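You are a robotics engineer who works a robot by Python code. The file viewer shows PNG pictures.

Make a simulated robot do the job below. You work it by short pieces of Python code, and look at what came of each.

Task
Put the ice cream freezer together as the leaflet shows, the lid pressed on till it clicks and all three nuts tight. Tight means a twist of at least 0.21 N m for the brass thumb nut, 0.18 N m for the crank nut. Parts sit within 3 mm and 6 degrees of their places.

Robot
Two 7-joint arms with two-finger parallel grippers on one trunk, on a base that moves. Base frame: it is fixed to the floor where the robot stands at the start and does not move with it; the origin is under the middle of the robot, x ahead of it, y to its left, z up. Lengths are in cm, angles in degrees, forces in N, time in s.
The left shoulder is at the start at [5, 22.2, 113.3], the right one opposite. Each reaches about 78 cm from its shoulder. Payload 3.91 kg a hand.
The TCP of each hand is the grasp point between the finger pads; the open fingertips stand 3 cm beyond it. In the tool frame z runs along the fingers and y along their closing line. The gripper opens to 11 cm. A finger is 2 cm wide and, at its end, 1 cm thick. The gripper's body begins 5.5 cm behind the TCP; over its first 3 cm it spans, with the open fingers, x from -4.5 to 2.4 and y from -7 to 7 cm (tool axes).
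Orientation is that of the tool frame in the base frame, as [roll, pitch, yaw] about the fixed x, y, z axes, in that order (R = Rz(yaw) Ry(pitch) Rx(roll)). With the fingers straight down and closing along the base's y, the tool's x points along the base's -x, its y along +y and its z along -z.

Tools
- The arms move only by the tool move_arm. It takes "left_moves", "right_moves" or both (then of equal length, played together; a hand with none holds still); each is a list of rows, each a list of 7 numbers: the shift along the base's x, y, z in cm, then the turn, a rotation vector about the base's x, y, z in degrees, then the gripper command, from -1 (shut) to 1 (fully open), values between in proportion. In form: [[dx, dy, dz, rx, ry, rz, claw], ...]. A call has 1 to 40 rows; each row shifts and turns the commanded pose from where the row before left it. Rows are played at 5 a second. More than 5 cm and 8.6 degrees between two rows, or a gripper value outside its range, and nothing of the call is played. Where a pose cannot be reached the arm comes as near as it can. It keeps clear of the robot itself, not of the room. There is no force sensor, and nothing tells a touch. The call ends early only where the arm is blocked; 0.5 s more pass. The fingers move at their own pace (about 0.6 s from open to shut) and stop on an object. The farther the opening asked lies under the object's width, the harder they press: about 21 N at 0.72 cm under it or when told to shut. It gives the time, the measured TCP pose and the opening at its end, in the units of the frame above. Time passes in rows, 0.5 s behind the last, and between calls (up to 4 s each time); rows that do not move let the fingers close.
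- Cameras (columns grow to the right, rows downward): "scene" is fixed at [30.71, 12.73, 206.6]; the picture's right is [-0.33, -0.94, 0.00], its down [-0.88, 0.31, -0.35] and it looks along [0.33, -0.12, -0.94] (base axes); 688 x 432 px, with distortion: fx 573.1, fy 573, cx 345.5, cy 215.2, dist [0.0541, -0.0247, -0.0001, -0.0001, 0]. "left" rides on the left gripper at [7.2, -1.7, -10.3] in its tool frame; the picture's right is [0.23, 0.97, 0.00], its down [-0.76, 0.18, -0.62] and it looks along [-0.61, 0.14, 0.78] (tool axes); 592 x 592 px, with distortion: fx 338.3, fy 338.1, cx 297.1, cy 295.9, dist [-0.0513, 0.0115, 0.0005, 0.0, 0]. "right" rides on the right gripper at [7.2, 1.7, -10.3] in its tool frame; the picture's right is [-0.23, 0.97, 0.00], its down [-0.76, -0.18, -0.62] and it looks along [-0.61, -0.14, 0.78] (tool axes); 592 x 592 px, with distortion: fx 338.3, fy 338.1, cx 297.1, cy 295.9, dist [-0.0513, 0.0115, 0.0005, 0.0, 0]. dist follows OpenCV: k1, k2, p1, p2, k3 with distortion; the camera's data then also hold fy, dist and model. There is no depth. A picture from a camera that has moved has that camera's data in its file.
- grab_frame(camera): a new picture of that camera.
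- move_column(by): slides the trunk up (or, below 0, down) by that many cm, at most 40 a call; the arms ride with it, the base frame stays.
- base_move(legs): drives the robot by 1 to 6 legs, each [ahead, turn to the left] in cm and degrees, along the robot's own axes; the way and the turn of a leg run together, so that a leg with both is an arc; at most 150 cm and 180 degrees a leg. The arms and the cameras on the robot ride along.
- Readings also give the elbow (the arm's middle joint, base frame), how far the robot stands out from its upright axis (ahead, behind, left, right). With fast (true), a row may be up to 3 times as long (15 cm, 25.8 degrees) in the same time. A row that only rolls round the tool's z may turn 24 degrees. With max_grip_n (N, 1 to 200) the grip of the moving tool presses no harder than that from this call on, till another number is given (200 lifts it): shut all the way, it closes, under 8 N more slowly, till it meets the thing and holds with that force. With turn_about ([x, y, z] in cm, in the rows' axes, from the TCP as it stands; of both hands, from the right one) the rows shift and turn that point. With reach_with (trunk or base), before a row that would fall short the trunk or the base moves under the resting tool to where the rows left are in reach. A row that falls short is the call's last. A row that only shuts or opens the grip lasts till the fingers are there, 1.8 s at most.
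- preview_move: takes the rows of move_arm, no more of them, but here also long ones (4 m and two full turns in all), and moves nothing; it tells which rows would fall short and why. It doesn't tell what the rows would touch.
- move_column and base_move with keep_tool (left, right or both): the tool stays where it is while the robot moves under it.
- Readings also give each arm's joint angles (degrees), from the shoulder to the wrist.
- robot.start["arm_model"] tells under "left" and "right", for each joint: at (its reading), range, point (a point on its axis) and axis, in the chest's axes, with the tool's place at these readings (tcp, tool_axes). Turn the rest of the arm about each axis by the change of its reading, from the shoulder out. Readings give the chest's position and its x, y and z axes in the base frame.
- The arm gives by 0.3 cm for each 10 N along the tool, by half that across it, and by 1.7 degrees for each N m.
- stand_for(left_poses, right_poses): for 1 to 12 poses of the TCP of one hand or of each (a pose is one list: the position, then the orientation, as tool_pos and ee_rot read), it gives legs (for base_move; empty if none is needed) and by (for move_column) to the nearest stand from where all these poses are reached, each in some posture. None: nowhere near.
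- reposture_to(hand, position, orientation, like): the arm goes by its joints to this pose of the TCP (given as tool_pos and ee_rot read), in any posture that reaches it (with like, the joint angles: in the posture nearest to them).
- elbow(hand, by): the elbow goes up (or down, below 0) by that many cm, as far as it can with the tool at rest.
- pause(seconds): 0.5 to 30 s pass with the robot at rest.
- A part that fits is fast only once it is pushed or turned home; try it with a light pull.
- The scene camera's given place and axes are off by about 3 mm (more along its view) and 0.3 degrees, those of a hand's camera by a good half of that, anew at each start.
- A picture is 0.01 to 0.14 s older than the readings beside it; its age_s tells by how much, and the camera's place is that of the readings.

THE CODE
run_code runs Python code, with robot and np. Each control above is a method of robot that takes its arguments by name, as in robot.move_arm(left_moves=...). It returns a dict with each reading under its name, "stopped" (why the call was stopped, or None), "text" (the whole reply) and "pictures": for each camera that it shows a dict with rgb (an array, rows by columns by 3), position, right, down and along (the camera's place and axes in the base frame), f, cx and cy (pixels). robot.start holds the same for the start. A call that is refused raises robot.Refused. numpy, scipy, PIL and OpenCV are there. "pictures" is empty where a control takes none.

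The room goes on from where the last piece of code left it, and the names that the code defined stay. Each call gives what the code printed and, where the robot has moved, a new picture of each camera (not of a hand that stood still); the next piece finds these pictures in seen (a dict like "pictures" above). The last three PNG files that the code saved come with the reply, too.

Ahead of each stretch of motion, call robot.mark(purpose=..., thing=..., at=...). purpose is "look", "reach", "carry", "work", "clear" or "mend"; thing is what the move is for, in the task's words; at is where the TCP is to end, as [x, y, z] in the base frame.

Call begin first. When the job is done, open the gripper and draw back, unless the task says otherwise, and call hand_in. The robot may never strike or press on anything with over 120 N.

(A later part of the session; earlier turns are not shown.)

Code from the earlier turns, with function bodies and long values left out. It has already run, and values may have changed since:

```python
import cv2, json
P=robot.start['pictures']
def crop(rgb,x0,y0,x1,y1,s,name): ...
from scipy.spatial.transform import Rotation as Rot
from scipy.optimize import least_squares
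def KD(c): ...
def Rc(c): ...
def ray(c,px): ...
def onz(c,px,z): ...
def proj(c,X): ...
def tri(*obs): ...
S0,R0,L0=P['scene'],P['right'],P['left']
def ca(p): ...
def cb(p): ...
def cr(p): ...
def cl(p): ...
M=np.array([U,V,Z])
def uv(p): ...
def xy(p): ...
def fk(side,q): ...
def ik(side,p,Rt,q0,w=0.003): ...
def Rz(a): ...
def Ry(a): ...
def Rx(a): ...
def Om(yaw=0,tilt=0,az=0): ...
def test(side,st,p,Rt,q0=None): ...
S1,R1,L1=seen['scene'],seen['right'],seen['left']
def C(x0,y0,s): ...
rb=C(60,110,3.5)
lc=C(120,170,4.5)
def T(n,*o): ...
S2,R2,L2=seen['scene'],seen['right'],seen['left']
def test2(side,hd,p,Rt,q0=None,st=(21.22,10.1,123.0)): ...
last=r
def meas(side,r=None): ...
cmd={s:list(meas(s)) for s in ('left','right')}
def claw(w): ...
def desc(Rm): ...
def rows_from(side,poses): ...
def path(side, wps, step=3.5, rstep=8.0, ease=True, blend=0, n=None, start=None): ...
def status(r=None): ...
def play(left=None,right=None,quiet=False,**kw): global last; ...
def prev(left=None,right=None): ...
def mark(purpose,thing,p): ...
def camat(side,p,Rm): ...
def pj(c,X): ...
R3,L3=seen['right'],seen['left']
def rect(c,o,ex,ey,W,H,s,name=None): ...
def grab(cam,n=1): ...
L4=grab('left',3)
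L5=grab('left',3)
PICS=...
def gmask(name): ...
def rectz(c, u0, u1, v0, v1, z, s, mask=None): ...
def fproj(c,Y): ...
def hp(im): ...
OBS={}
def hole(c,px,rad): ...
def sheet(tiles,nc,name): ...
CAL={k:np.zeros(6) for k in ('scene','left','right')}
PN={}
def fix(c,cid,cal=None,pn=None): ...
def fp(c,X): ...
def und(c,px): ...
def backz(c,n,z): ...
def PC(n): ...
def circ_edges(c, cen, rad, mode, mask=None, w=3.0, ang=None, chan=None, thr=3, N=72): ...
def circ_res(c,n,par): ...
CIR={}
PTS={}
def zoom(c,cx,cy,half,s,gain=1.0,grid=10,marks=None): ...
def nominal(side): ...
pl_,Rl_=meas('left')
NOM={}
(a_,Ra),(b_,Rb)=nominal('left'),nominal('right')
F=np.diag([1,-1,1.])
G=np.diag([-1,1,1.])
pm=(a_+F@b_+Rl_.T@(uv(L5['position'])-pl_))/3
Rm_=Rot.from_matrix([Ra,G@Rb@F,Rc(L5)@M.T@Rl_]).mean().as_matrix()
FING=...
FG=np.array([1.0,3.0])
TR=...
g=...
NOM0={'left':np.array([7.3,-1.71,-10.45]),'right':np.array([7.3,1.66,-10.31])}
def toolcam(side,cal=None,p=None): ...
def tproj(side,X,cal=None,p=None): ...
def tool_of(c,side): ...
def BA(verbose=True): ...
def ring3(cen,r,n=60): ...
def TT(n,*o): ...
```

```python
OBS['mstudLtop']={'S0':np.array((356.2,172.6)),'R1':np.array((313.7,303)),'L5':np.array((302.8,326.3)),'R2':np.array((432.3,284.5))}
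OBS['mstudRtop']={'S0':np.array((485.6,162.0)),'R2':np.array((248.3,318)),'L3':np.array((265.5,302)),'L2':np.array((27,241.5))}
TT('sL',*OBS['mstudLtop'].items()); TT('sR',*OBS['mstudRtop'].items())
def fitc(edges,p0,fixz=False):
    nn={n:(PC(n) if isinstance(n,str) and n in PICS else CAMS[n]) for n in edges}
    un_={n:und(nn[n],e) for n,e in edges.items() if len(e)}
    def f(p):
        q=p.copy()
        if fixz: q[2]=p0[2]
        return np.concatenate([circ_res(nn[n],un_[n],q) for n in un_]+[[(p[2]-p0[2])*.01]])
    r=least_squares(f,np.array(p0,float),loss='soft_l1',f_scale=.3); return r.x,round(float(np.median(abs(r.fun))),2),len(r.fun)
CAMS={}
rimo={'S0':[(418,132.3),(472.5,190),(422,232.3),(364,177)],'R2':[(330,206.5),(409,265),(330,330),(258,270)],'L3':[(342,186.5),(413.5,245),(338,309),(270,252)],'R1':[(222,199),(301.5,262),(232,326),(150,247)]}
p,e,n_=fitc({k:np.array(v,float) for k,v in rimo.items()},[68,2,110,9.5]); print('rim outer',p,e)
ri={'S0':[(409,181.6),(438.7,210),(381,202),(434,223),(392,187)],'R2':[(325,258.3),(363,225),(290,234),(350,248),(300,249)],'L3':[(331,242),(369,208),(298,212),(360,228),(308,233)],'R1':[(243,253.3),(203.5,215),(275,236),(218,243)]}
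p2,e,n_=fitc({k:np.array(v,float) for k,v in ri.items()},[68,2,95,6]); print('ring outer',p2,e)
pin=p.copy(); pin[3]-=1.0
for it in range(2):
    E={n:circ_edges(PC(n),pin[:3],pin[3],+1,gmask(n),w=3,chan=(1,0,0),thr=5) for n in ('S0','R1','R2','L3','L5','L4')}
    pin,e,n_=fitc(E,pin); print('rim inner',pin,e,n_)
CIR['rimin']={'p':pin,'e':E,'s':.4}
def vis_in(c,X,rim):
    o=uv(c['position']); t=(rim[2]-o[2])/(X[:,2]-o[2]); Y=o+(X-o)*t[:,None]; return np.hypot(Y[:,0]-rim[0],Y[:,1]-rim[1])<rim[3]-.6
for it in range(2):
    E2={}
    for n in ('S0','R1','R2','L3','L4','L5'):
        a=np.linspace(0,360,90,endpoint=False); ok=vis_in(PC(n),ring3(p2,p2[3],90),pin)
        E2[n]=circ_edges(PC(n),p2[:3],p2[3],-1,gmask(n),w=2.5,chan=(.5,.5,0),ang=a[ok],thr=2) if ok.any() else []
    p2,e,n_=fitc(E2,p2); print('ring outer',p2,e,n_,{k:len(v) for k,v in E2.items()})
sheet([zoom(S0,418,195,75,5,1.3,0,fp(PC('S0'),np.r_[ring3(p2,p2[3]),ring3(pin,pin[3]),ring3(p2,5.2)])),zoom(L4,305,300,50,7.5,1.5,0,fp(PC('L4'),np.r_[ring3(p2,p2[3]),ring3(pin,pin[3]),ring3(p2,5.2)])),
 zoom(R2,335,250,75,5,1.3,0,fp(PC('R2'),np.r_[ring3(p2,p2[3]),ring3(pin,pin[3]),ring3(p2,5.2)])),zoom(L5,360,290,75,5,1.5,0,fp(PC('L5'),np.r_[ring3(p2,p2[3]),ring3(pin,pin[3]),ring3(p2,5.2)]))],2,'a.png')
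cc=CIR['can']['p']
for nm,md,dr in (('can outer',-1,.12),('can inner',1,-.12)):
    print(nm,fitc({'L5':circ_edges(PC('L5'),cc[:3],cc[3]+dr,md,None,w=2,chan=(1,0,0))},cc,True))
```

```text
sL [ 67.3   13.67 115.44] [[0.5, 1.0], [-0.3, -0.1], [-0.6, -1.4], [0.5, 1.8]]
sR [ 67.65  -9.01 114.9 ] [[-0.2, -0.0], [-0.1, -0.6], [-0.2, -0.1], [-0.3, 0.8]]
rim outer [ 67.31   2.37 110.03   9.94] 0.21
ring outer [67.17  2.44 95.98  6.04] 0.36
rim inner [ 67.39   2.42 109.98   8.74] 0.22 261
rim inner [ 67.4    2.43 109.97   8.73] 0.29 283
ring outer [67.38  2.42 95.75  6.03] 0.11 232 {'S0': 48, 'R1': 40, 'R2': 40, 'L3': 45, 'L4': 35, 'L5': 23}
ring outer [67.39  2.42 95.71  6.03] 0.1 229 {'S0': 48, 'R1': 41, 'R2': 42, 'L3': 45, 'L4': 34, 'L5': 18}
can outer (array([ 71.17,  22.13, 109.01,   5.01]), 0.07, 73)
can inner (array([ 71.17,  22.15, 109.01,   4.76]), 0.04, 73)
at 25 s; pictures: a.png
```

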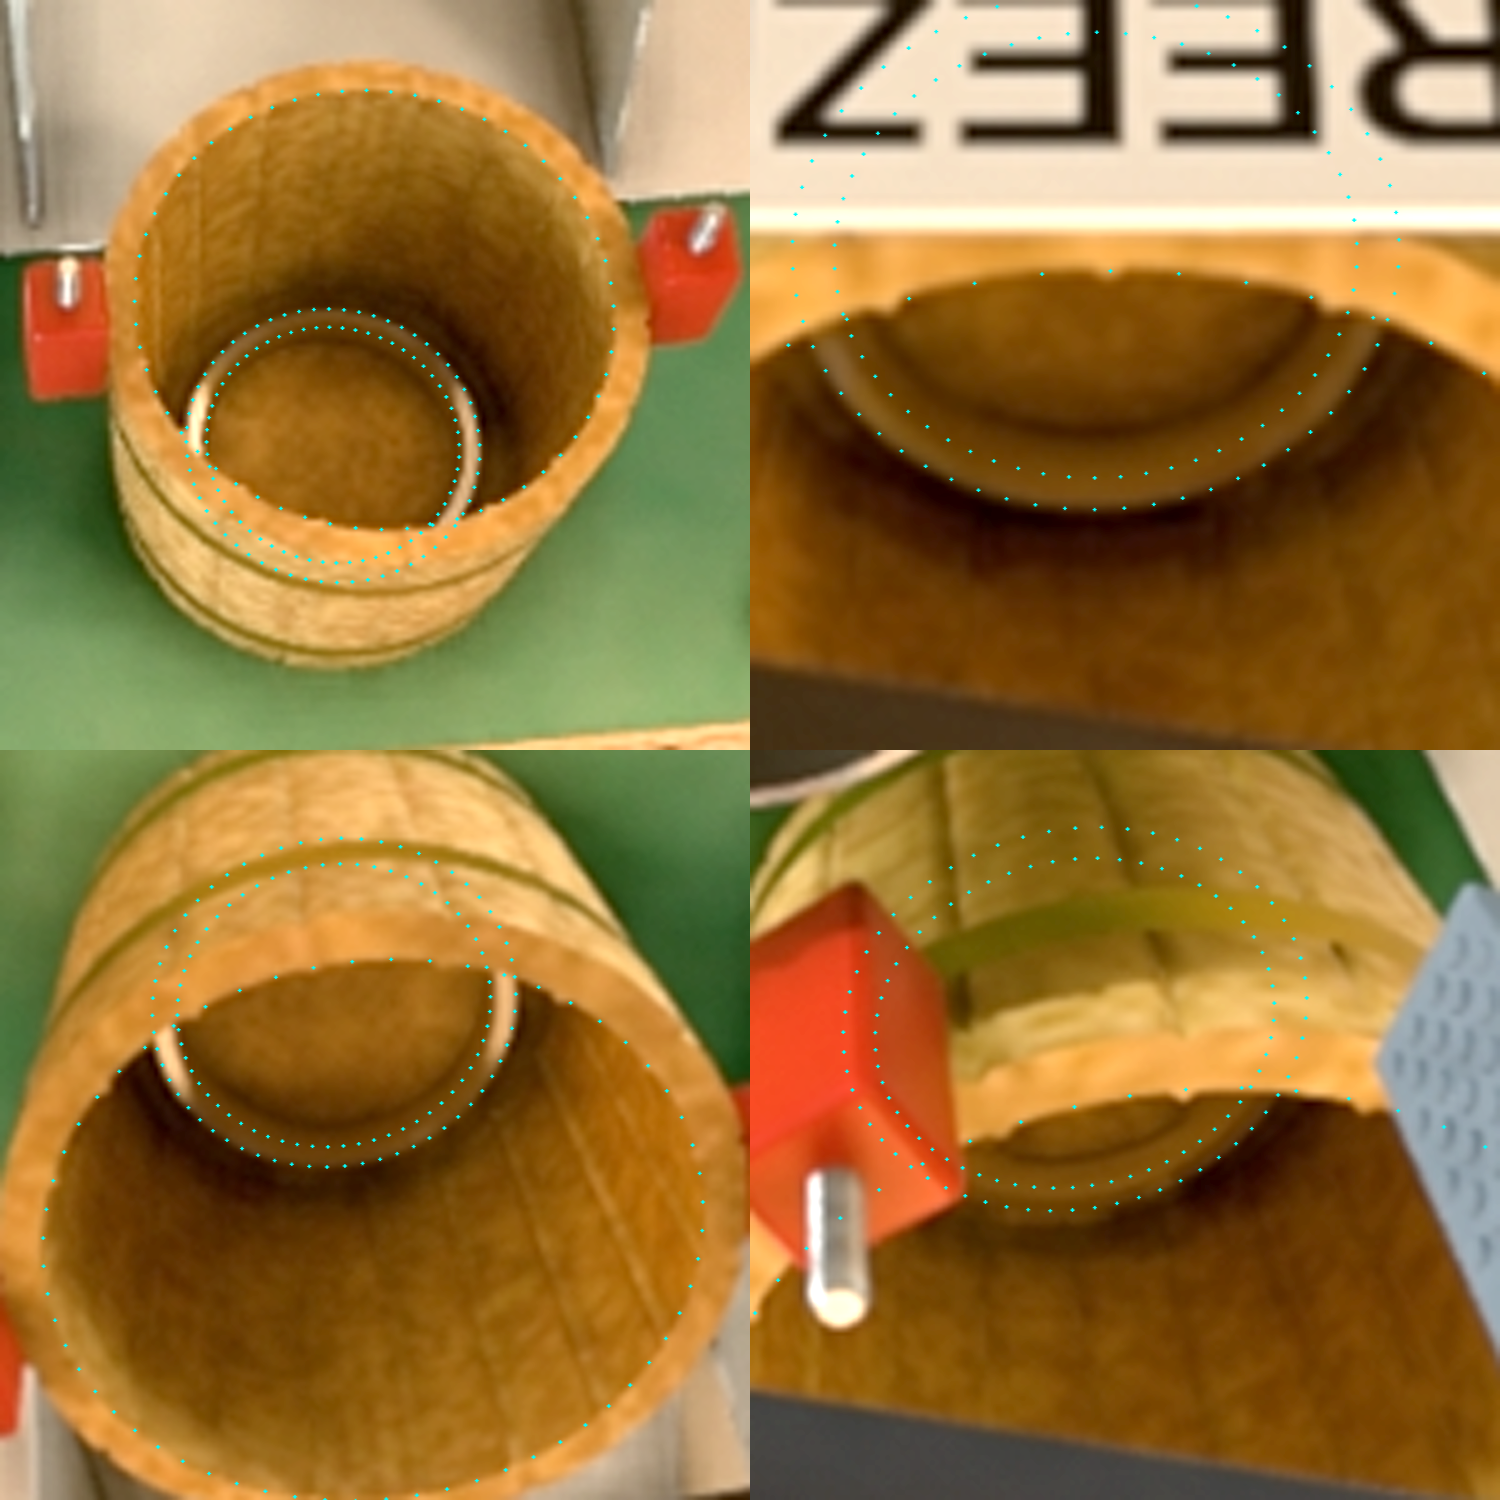

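```python
OBS.pop('mstudLtop');OBS.pop('mstudRtop')
CIR['ring']={'p':p2,'e':E2,'s':.3}
for it,w in enumerate((4,2.5)):
    pin=CIR['rimin']['p']; p2=CIR['ring']['p']
    CIR['rimin']['e']={n:circ_edges(PC(n),pin[:3],pin[3],+1,gmask(n),w=3,chan=(1,0,0),thr=6) for n in ('S0','R1','R2','L3','L5','L4','L2','R3')}
    for n in ('S0','R1','R2','L3','L4','L5'):
        a=np.linspace(0,360,90,endpoint=False); ok=vis_in(PC(n),ring3(p2,p2[3],90),pin)
        CIR['ring']['e'][n]=circ_edges(PC(n),p2[:3],p2[3],-1,gmask(n),w=w,chan=(.5,.5,0),ang=a[ok],thr=1.5)
    cc=CIR['can']['p']
    for n in ('S0','L1','L2','L3','R1','L5'):
        CIR['can']['e'][n]=circ_edges(PC(n),cc[:3],cc[3],'ridge',gmask(n),w=3,chan=(1,0,0))
    BA(it==1)
pin=CIR['rimin']['p']; p2=CIR['ring']['p']
sheet([zoom(L5,360,290,60,6,1.5,0,CIR['ring']['e']['L5']),zoom(L5,360,290,60,6,1.5,0,fp(PC('L5'),np.r_[ring3(p2,p2[3]),ring3(pin,pin[3])]))],2,'a.png')
print(tool_of(L5,'left')[0],desc(tool_of(L5,'left')[1]),cmd['left'][0])
```

```text
S0 47 0.04; L0 1 0.0; L1 7 0.08; L2 9 0.05; L3 5 0.04; L4 3 0.06; L5 1 0.05; R0 5 0.04; R1 24 0.04; R2 15 0.06; R3 14 0.05; can S0 72 0.1; can L1 48 0.1; can L2 72 0.13; can L3 58 0.07; can L5 72 0.22; can R1 50 0.11; rimin S0 71 0.22; rimin R1 55 0.29; rimin R2 52 0.31; rimin L3 62 0.26; rimin L5 11 0.37; rimin L4 26 0.21; rimin L2 43 0.31; rimin R3 19 0.23; ring S0 48 0.07; ring R1 41 0.08; ring R2 42 0.06; ring L3 45 0.1; ring L4 34 0.12; ring L5 21 0.38; 
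scene [ 0.17 -0.11 -0.08  0.37  0.06  0.43] sd [0.07 0.05 0.05 0.09 0.13 0.14]
left [0.05 0.08 0.01 0.04 0.01 1.05] sd [0.05 0.04 0.05 0.04 0.07 0.09]
right [ 0.2  -0.15  0.15 -0.12  0.06  0.16] sd [0.05 0.05 0.05 0.04 0.08 0.09]
counter z 91.7373154180056 finger [0.96 2.98] nom {'left': array([  7.22,  -1.71, -10.43]), 'right': array([  7.19,   1.6 , -10.3 ])} cost 181.41640598261964 pn rms [0.04 0.05 0.02 0.01 0.04 0.04]
nut1 [ 59.09 -16.03  94.32]
barR [62.02 31.79 93.87]
barL [63.08 54.34 93.94]
blue [71.87 46.46 94.79]
can [ 71.23  22.17 108.94   4.89]
rimin [ 67.39   2.44 109.97   8.73]
ring [67.36  2.43 95.73  6.04]
[ 72.31  21.34 122.65] (-138.1, 0.2, -51.0) [ 72.4  21.3 122.5]
at 25 s; pictures: a.png
```

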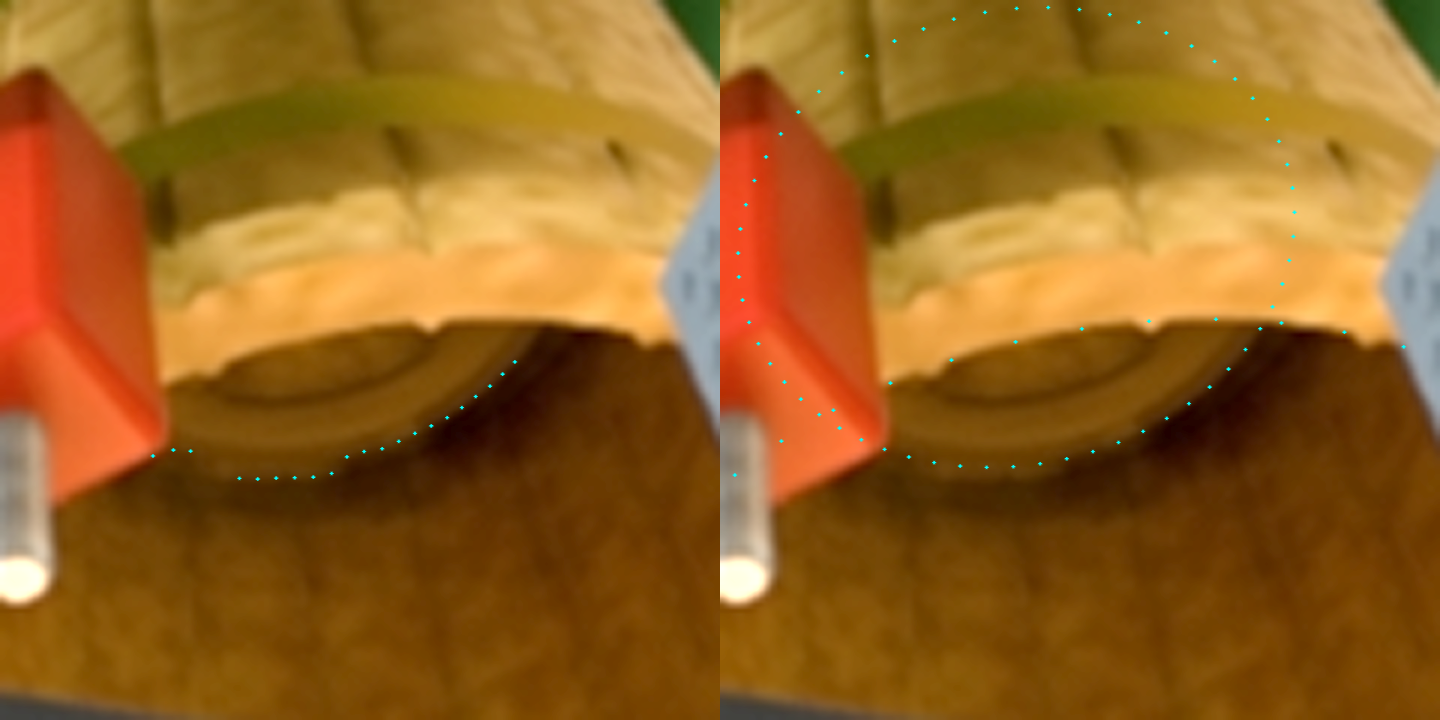

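```python
g=np.array([71.27,22.13,107.9])
mark("reach","can",g)
pl=path('left',[(g+[0,0,8],Om(222),1),(g,None,1)],step=2.6,blend=0.5)
pl+=[(g,Om(222),-1)]
r=play(left=pl)
L6=grab('left',2)
print(tool_of(L6,'left')[0],desc(tool_of(L6,'left')[1]))
```

```text
left p [ 71.27  22.15 107.85] ori (-138.3, 0.2, -48.0) w 9.97 err [-0.    0.02 -0.05] [-0.1 -0.1 -0.3] q [136.1, 85.9, -130.4, 118.2, -84.8, 93.3, 108.0]
right p [ 38.49 -11.97 136.49] ori (-34.9, 0.1, 55.0) w 10.99 err [0.09 0.05 0.06] [0. 0. 0.] q [131.0, 26.0, -70.7, 98.1, -43.2, 115.6, -89.9]
t 28.1 chest [ 21.21   9.99 123.07] stopped None
[ 71.28  22.1  107.68] (-138.1, 0.2, -72.0)
at 28 s; pictures: scene, left
```

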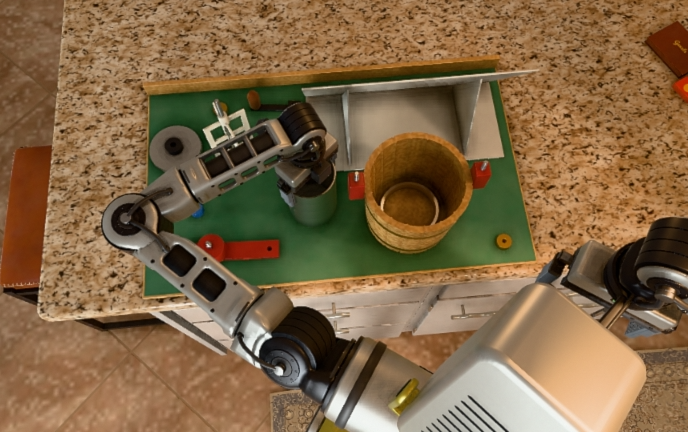

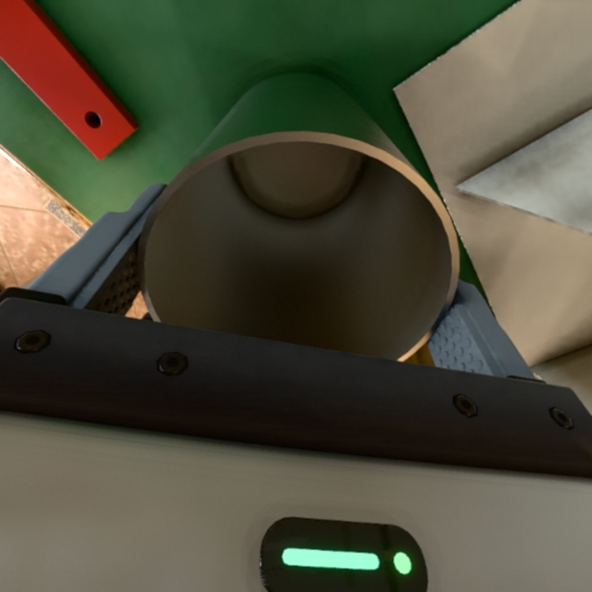

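```python
def camT(c,side,p=None,Rm=None):
    # picture c with its pose taken from a tool pose (default: commanded) and the calibrated mount
    p=cmd[side][0] if p is None else np.array(p,float); Rm=cmd[side][1] if Rm is None else Rm
    pc,Rk=toolcam(side); d=dict(c); d['position']=xy(p+Rm@pc); d['right'],d['down'],d['along']=Rk@Rm.T@M; return d
def bodymask(side):
    m=np.ones((592,592),np.uint8)
    cv2.fillPoly(m,[np.array([(0,290),(592,382),(592,592),(0,592)] if side=='left' else [(0,460),(40,372),(592,286),(592,592),(0,592)],np.int32)],0); return m
CAMS['L6']=camT(L6,'left')
pc_=np.array([71.2,22.15,108.95,4.76])
for w in (8,3):
    E={'L6':circ_edges(CAMS['L6'],pc_[:3],pc_[3],1,bodymask('left'),w=w,chan=(1,0,0),N=120)}
    pc_,e,n_=fitc(E,pc_,True); print(pc_,e,n_)
tgt=np.array([67.38,2.43,0])+np.r_[cmd['left'][0][:2]-pc_[:2],0]
print(tgt)
hi=132.3
pl=path('left',[((71.27,22.13,hi-3),None,-1),((70.6,19,hi),None,-1),((tgt[0]+.4,tgt[1]+2,hi),None,-1),((tgt[0],tgt[1],hi-3),None,-1),((tgt[0],tgt[1],113.5),None,-1)],step=3.2,blend=0.7)
print(len(pl)); r_=prev(left=pl)
```

```text
[ 71.15  21.96 108.95   4.88] 0.2 58
[ 71.17  21.97 108.95   4.86] 0.12 54
[67.48  2.59  0.  ]
21
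every row is in reach
at 28 s; pictures: scene
```

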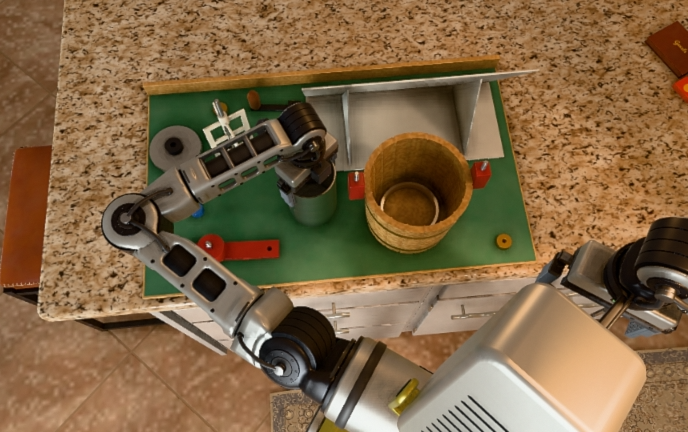

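```python
def fitc(edges,p0,fixz=False,fixr=False):
    nn={n:(PC(n) if n in PICS else CAMS[n]) for n in edges}
    un_={n:und(nn[n],e) for n,e in edges.items() if len(e)}
    def f(p):
        return np.concatenate([circ_res(nn[n],un_[n],p) for n in un_]+[[(p[2]-p0[2])*(1e3 if fixz else .01),(p[3]-p0[3])*(1e3 if fixr else .01)]])
    r=least_squares(f,np.array(p0,float),loss='soft_l1',f_scale=.3); return r.x,round(float(np.median(abs(r.fun))),2),len(r.fun)
pc_,e,n_=fitc(E,[71.2,22.1,109,4.76],fixr=True); print(pc_,e)
tgt=np.array([67.38,2.43,0])+np.r_[cmd['left'][0][:2]-pc_[:2],0]; print(tgt)
pl=path('left',[((71.27,22.13,hi-3),None,-1),((70.6,19,hi),None,-1),((tgt[0]+.4,tgt[1]+2,hi),None,-1),((tgt[0],tgt[1],hi-3),None,-1),((tgt[0],tgt[1],111.9),None,-1)],step=3.0,blend=0.7)
mark("carry","can",(tgt[0],tgt[1],109))
r=play(left=pl)
L7=grab('left',2); CAMS['L7']=camT(L7,'left')
print(tool_of(L7,'left')[0],desc(tool_of(L7,'left')[1]))
p2=CIR['ring']['p']
sheet([zoom(L7,298,130,110,6,2.0,0,fp(CAMS['L7'],np.r_[ring3(p2,p2[3]),ring3(p2,5.2)])),zoom(L7,298,130,110,6,2.0,0,fp(CAMS['L7'],ring3([67.38,2.43,96.9],5.0)))],1,'a.png')
```

```text
[ 71.25  22.08 109.13   4.76] 0.12
[67.4   2.48  0.  ]
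left p [ 67.46   2.46 111.8 ] ori (-138.2, 0.1, 42.0) w 0.01 err [ 0.06 -0.02 -0.1 ] [ 0.1 -0.1 -0.2] q [129.0, 43.2, -125.1, 106.9, -65.1, 77.1, 128.9]
right p [ 38.5  -11.98 136.48] ori (-34.9, 0.1, 55.0) w 10.99 err [0.1  0.05 0.05] [0. 0. 0.] q [131.0, 26.0, -70.7, 98.0, -43.2, 115.7, -89.9]
t 33.2 chest [ 21.22   9.97 123.06] stopped None
[ 67.39   2.41 111.97] (-138.2, 0.1, -7.0)
at 33 s; pictures: scene, left
```

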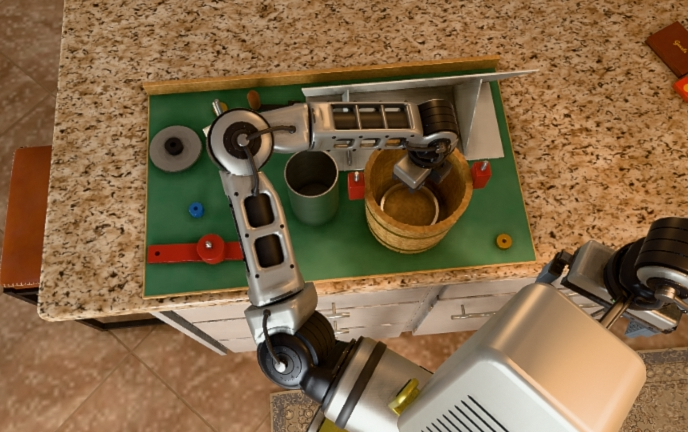

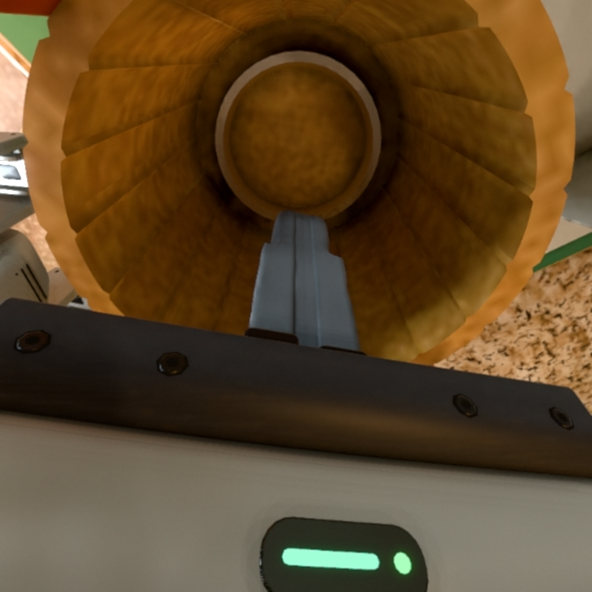

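```python
S7=grab('scene',2); CAMS['S7']=fix(S7,'scene')
cc=CIR['can']['p'].copy()
for w in (5,2.5):
    E={'S7':circ_edges(CAMS['S7'],cc[:3],cc[3],'ridge',None,w=w,chan=(1,0,0))}
    cc,e,n_=fitc(E,cc,fixz=True); print(cc,e,n_)
print(CIR['can']['p'])
sheet([zoom(S0,312,187,50,7,1.3,20),zoom(S7,312,187,50,7,1.3,20),zoom(L6,130,260,70,5,2,20),zoom(L6,460,310,70,5,2,20)],2,'a.png')
print(rows_from('left',pl[:1]),[p[2] for p in pl])
print(last['text'])
p2=CIR['ring']['p'].copy()
for w in (4,2):
    E={'L7':circ_edges(CAMS['L7'],p2[:3],p2[3],-1,None,w=w,chan=(.3,.3,.4))}
    p2,e,n_=fitc(E,p2,fixz=True); print('ring',p2,e,n_)
```

```text
[ 71.34  21.73 108.94   4.88] 0.09 74
[ 71.34  21.72 108.94   4.88] 0.09 74
[ 71.23  22.17 108.94   4.89]
[[8.604877809306936, 18.08724221818479, -2.5673372079855312, 0.0, 0.0, 0.0, -1.0]] [-1.0, -1.0, -1.0, -1.0, -1.0, -1.0, -1.0, -1.0, -1.0, -1.0, -1.0, -1.0, -1.0, -1.0, -1.0, -1.0, -1.0, -1.0, -1.0, -1.0, -1.0, -1.0, -1.0]
t: 33.2
left_tool_pos: [65.98, -14.28, 111.8]
left_ee_rot: [180.0, -0.1, 27.5]
left_grip_width: 0.01
left_joint angles: [129.0, 43.2, -125.1, 106.9, -65.1, 77.1, 128.9]
left_elbow: [69.57, 13.95, 136.43]
right_tool_pos: [34.35, -21.12, 136.48]
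right_ee_rot: [179.9, 0.0, 130.8]
right_grip_width: 10.99
right_joint angles: [131.0, 26.0, -70.7, 98.0, -43.2, 115.7, -89.9]
right_elbow: [14.16, -36.44, 141.58]
left joints allow a turn about the tool's z of: [300.0, -50.0]
trunk travel left (down, up): [-47.3, 1.0]
robot x, y, heading: [22.98, 4.7, -49.0]
stands out: [48.2, 29.3, 48.6, 40.2]
chest position: [23.03, 4.42, 123.06]
chest axes: [[0.653, -0.7574, -0.0001], [0.7574, 0.653, 0.0], [0.0001, -0.0001, 1.0]]
ring [67.37  2.39 95.73  6.01] 0.07 66
ring [67.37  2.39 95.73  6.01] 0.07 66
at 33 s; pictures: a.png
```

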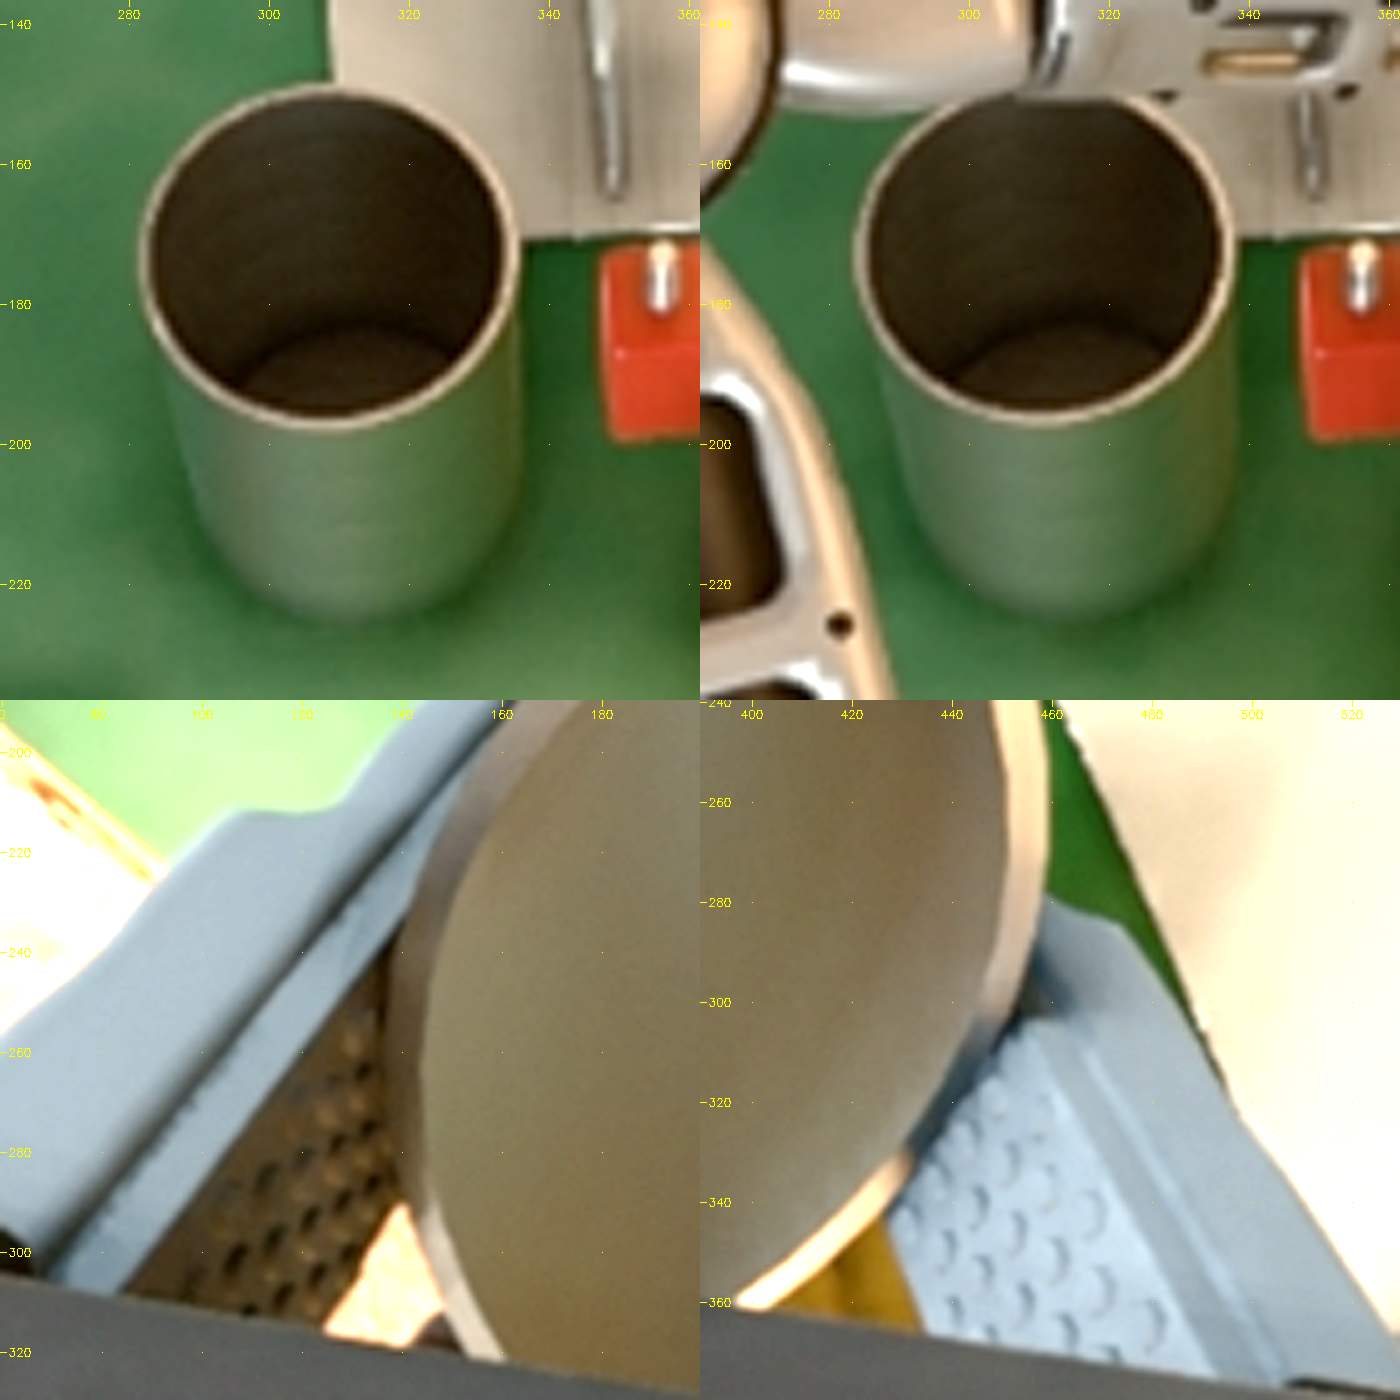

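```python
g=np.array([71.37,21.74,105.6])
mark("mend","can",g)
pl=path('left',[((67.6,3.5,120.5),Om(223),0.3),((70.6,18,121),Om(228),1),(g+[0,0,10],Om(228),1),(g+[0,0,8],None,1)],step=3.2,blend=0.8)
r=play(left=pl)
L8=grab('left',2); CAMS['L8']=camT(L8,'left')
pc_=np.array([71.34,21.72,108.95,4.76])
for w in (5,2):
    E={'L8':circ_edges(CAMS['L8'],pc_[:3],pc_[3],1,gmask('L5'),w=w,chan=(1,0,0),N=120)}
    pc_,e,n_=fitc(E,pc_,fixr=True); print(pc_,e,n_)
```

```text
left p [ 71.33  21.45 113.51] ori (-132.3, 0.2, 21.0) w 10.81 err [-0.04 -0.29 -0.09] [ 0.1 -0.2 -0.3] q [143.9, 81.7, -128.9, 115.3, -77.6, 100.2, 114.8]
right p [ 38.49 -11.98 136.48] ori (-34.9, 0.1, 55.0) w 10.99 err [0.09 0.04 0.05] [0. 0. 0.] q [131.1, 25.9, -70.7, 97.8, -43.1, 115.8, -90.0]
t 36.0 chest [ 21.27  10.15 122.9 ] stopped None
[ 71.39  21.9  109.03   4.76] 0.11 109
[ 71.39  21.9  109.02   4.76] 0.09 122
at 36 s; pictures: scene, left
```

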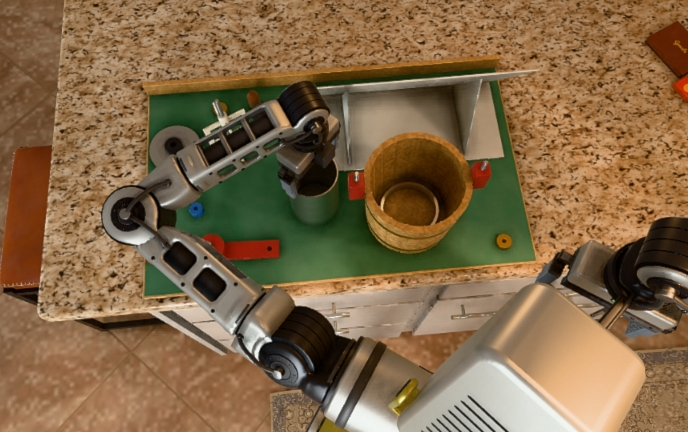

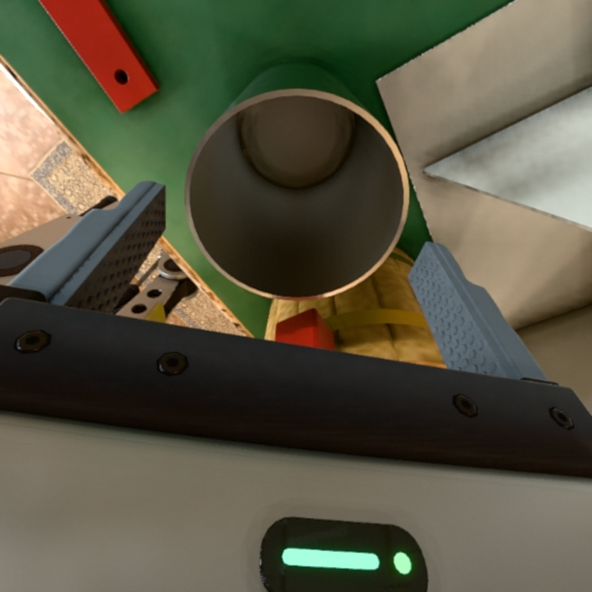

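```python
g=np.array([71.37,21.82,105.6])
mark("mend","can",g+[0,0,2.5])
pl=path('left',[(g,None,1)],step=2.2)
pl+=[(g,Om(228),-1),(g,Om(228),-1)]
pl+=[(g+[0,0,z],Om(228),-1) for z in (.3,.8,1.4,2.0,2.5)]
r=play(left=pl)
L9=grab('left',2); CAMS['L9']=camT(L9,'left')
def canrim(key,guess,ws=(10,3)):
    pc_=np.array(guess,float)
    for w in ws:
        E={key:circ_edges(CAMS[key],pc_[:3],pc_[3],1,bodymask('left'),w=w,chan=(1,0,0),N=120)}
        pc_,e,n_=fitc(E,pc_,fixr=True)
    print('can rim',pc_,e,n_,'rel TCP',pc_[:3]-cmd['left'][0]); return pc_
pc_=canrim('L9',[71.37,21.8,111.5,4.76])
```

```text
left p [ 71.39  21.73 107.9 ] ori (-132.3, 0.2, 21.0) w 9.95 err [ 0.02 -0.09 -0.2 ] [ 0.1 -0.2 -0.3] q [135.7, 84.7, -129.8, 117.8, -84.1, 93.1, 114.5]
right p [ 38.54 -11.97 136.49] ori (-34.9, 0.1, 55.0) w 10.99 err [0.14 0.06 0.06] [0. 0. 0.] q [131.2, 25.9, -70.7, 97.8, -43.1, 115.8, -90.0]
t 39.4 chest [ 21.31  10.15 122.9 ] stopped None
can rim [ 71.37  21.81 111.58   4.76] 0.16 43 rel TCP [ 0.   -0.01  3.48]
at 39 s; pictures: scene, left
```

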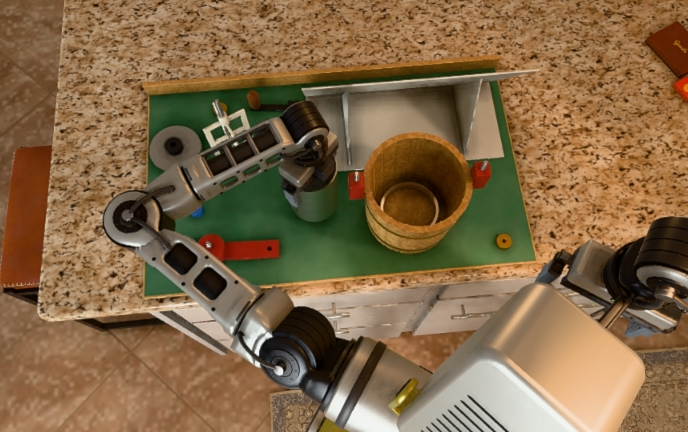

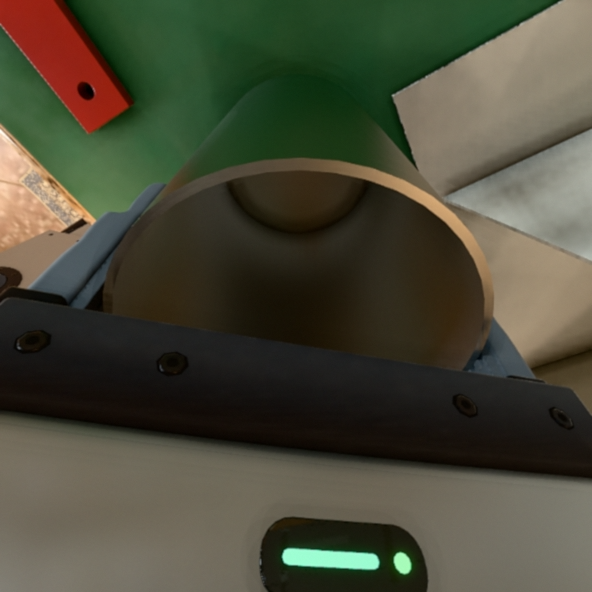

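```python
hi=130.0
mark("carry","can",(67.38,2.45,106.7))
pl=path('left',[((71.37,21.82,hi-2),None,-1),((71.0,20.6,hi),None,-1)],step=2.0,blend=0.7)
r=play(left=pl)
L10=grab('left',2); CAMS['L10']=camT(L10,'left')
pc_=canrim('L10',np.r_[cmd['left'][0]+[0,0,3.48],4.76])
```

```text
left p [ 71.17  20.48 129.94] ori (-132.3, 0.2, 21.0) w 9.95 err [ 0.17 -0.12 -0.06] [ 0.1 -0.2 -0.3] q [156.0, 64.5, -122.5, 95.8, -61.0, 115.6, 112.6]
right p [ 38.54 -11.96 136.48] ori (-34.9, 0.1, 55.0) w 10.99 err [0.14 0.07 0.05] [0. 0. 0.] q [132.2, 26.2, -72.0, 97.7, -42.6, 115.2, -90.8]
t 42.5 chest [ 21.31  10.16 122.87] stopped None
can rim [ 71.    20.58 133.45   4.76] 0.12 38 rel TCP [ 0.   -0.02  3.45]
at 42 s; pictures: scene, left
```

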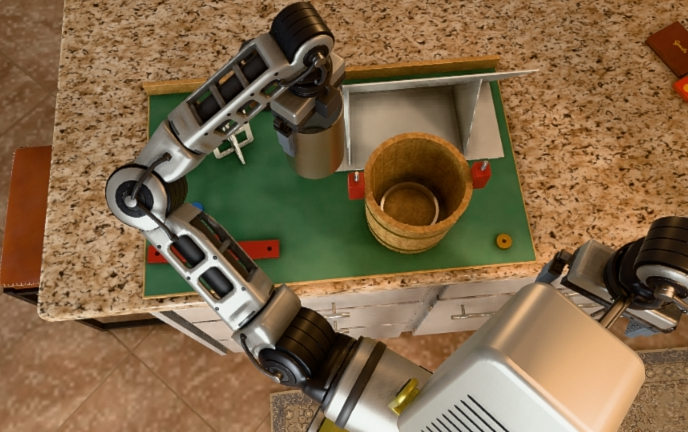

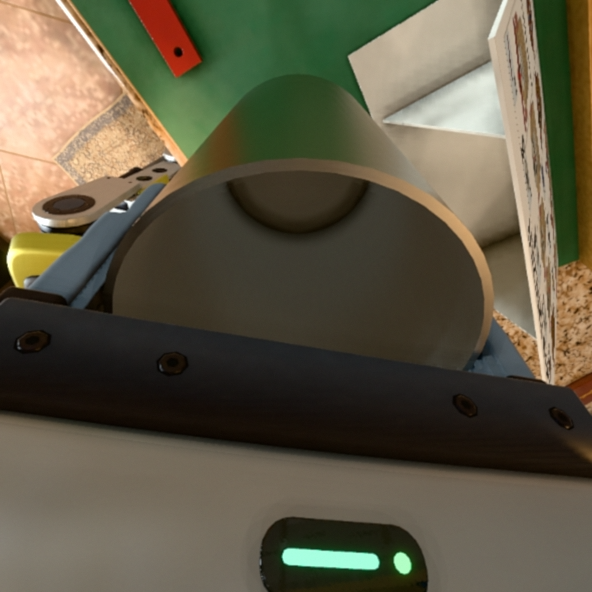

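```python
BC=np.array([67.38,2.42,0.])
pl=path('left',[((67.7,4.2,hi),None,-1),(BC+[0,0,hi-3],None,-1),(BC+[0,0,109.4],None,-1)],step=2.3,blend=0.7)
r=play(left=pl)
L11=grab('left',2); CAMS['L11']=camT(L11,'left')
pc_=canrim('L11',np.r_[cmd['left'][0]+[0,0,3.45],4.76])
print(tool_of(L11,'left')[0],desc(tool_of(L11,'left')[1]))
p2=CIR['ring']['p']
sheet([zoom(L11,298,110,100,6,2.0,0),zoom(L11,298,110,100,6,2.0,0,fp(CAMS['L11'],np.r_[ring3(p2,p2[3]),ring3([67.38,2.42,96.8],5.0)]))],2,'a.png')
```

```text
left p [ 67.28   2.36 109.42] ori (-132.4, 0.2, 21.0) w 9.95 err [-0.1  -0.06  0.02] [ 0.1 -0.2 -0.4] q [126.3, 43.1, -125.8, 108.1, -68.0, 74.2, 136.3]
right p [ 38.53 -11.97 136.48] ori (-34.9, 0.1, 55.0) w 10.99 err [0.13 0.05 0.05] [0. 0. 0.] q [132.2, 26.2, -72.0, 97.7, -42.6, 115.2, -90.8]
t 46.5 chest [ 21.31  10.15 122.86] stopped None
can rim [ 67.38   2.4  112.87   4.76] 0.13 40 rel TCP [ 0.   -0.02  3.47]
[ 67.32   2.34 109.35] (-132.3, 0.3, -19.0)
at 46 s; pictures: scene, left
```

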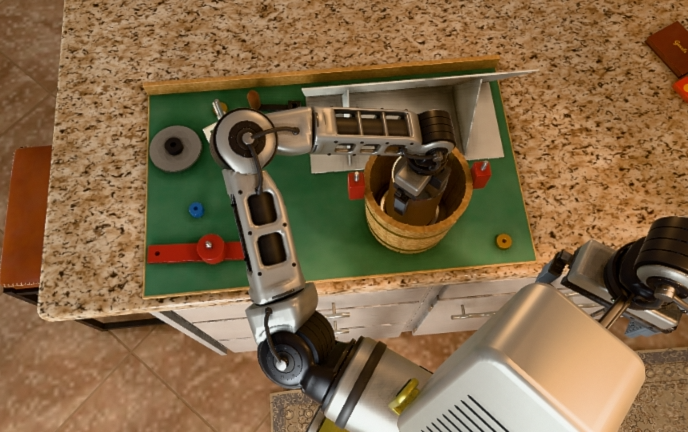

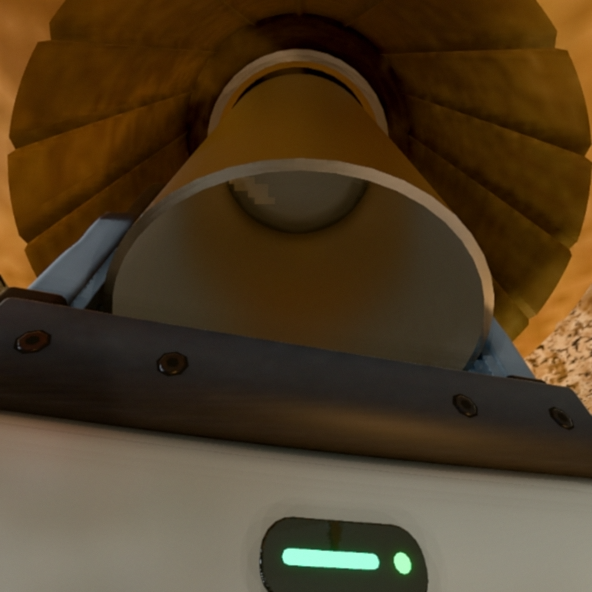

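```python
q=p2.copy()
E={'L11':circ_edges(CAMS['L11'],q[:3],q[3],-1,None,w=3,chan=(.2,.2,.6),ang=np.linspace(-25,125,50))}
q,e,n_=fitc(E,[q[0],q[1],q[2],6.01],fixr=True,fixz=True); print('ring',q,e,n_)
b=np.array([67.38,2.42,96.85,5.0])
Eb={'L11':circ_edges(CAMS['L11'],b[:3],b[3],-1,None,w=3,chan=(1,0,0),ang=np.linspace(5,90,30),thr=2)}
b,e,n_=fitc(Eb,b,fixr=True,fixz=True); print('can foot',b,e,n_)
sheet([zoom(L11,298,110,100,4,2.0,0,np.r_[E['L11'],Eb['L11']]),zoom(L11,298,110,100,4,2.0,0,fp(CAMS['L11'],np.r_[ring3(q,q[3]),ring3(q,5.2),ring3(b,5.0)]))],2,'a.png')
```

```text
ring [67.43  2.49 95.73  6.01] 0.06 49
can foot [67.38  2.39 96.85  5.  ] 0.11 29
at 46 s; pictures: a.png
```

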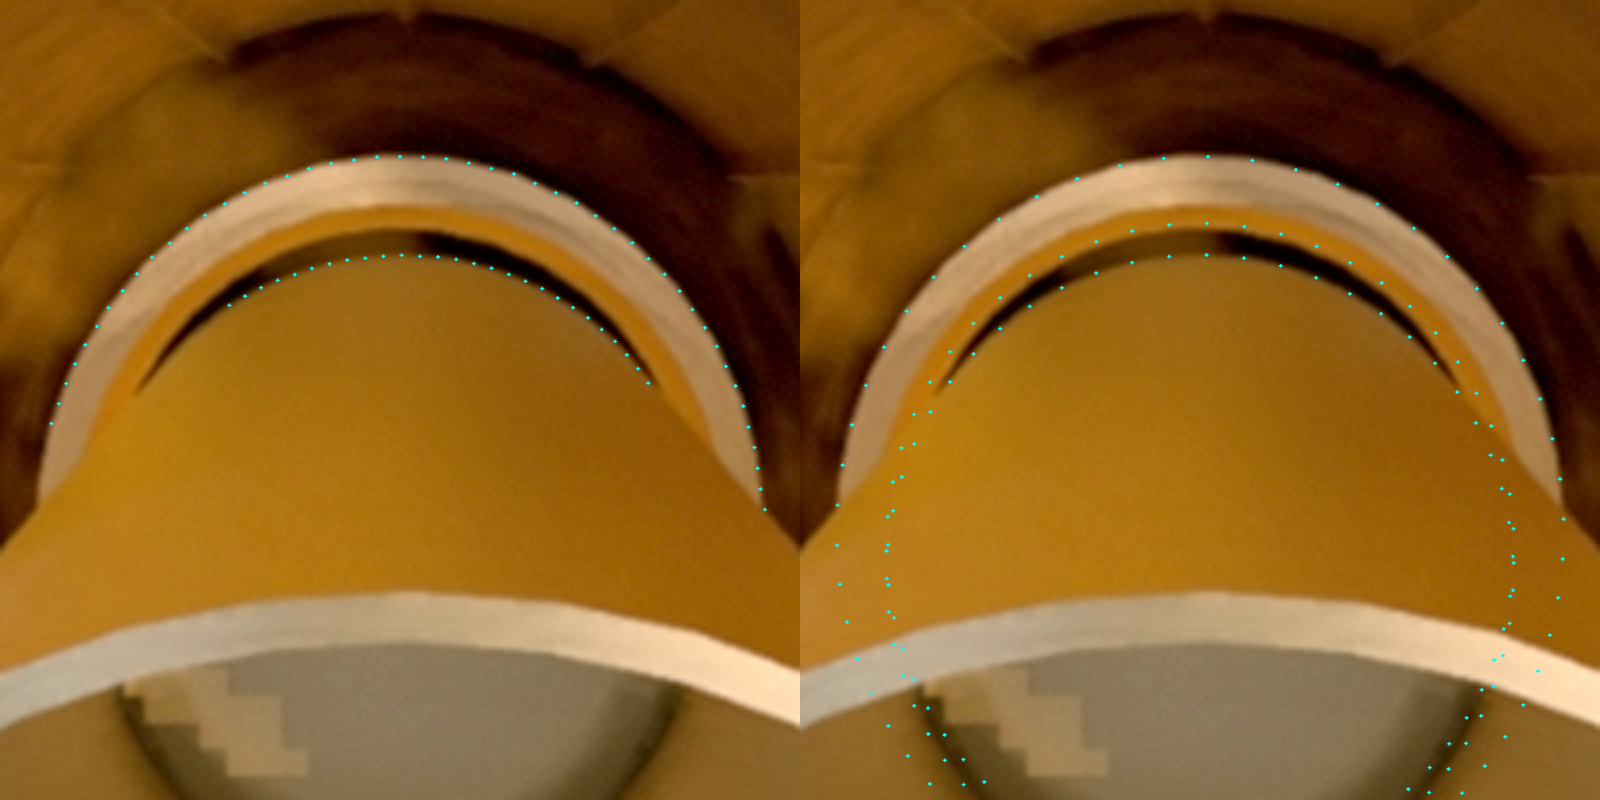

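```python
c0=BC+[.05,.09,0]
pl=[(c0+[0,0,z],Om(228),-1) for z in (109.0,108.4,107.8,107.3,106.9,106.6,106.45)]
r=play(left=pl)
L12=grab('left',2); CAMS['L12']=camT(L12,'left')
pc_=canrim('L12',np.r_[cmd['left'][0]+[0,0,3.45],4.76])
print(tool_of(L12,'left')[0],desc(tool_of(L12,'left')[1]))
q=p2.copy()
E={'L12':circ_edges(CAMS['L12'],q[:3],q[3],-1,None,w=5,chan=(.2,.2,.6),ang=np.linspace(-20,120,50))}
q,e,n_=fitc(E,[q[0],q[1],q[2],6.01],fixr=True); print('ring',q,e,n_)
```

```text
left p [ 67.48   2.51 106.89] ori (-132.3, 0.2, 48.0) w 9.95 err [ 0.05 -0.    0.44] [ 0.1 -0.1 -0.3] q [123.5, 43.3, -127.0, 108.7, -70.6, 71.4, 137.0]
right p [ 38.46 -11.95 136.48] ori (-34.9, 0.1, 55.0) w 10.99 err [0.06 0.08 0.05] [0. 0. 0.] q [132.2, 26.2, -72.0, 97.8, -42.6, 115.1, -90.8]
t 48.2 chest [ 21.25  10.17 122.87] stopped None
can rim [ 67.43   2.49 109.92   4.76] 0.11 39 rel TCP [ 0.   -0.02  3.47]
[ 67.43   2.4  106.96] (-132.1, 0.2, -40.0)
ring [67.44  2.36 95.26  6.01] 0.08 51
at 48 s; pictures: scene, left
```

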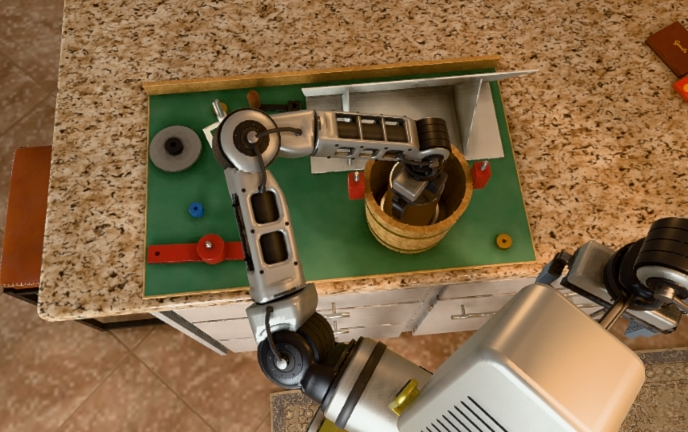

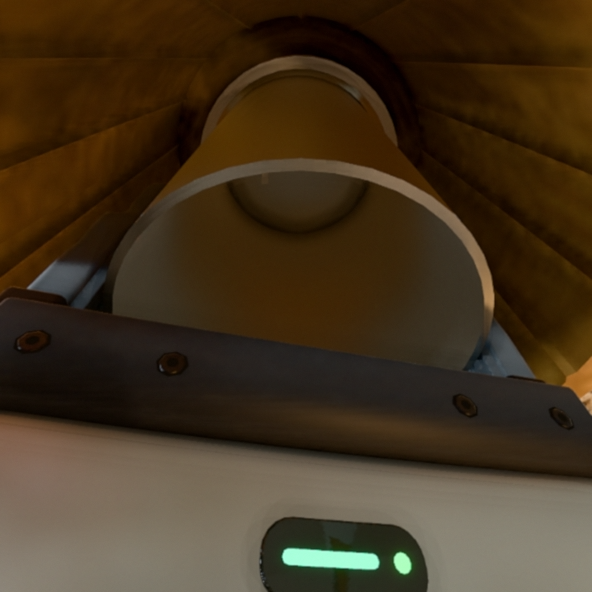

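```python
sheet([zoom(S0,228,130,42,9,1.2,10),zoom(L2,338,322,42,9,1.2,10),zoom(L3,555,245,42,9,1.2,10),zoom(L4,30,170,54,7,1.2,10)],2,'a.png')
```

```text
at 48 s; pictures: a.png
```

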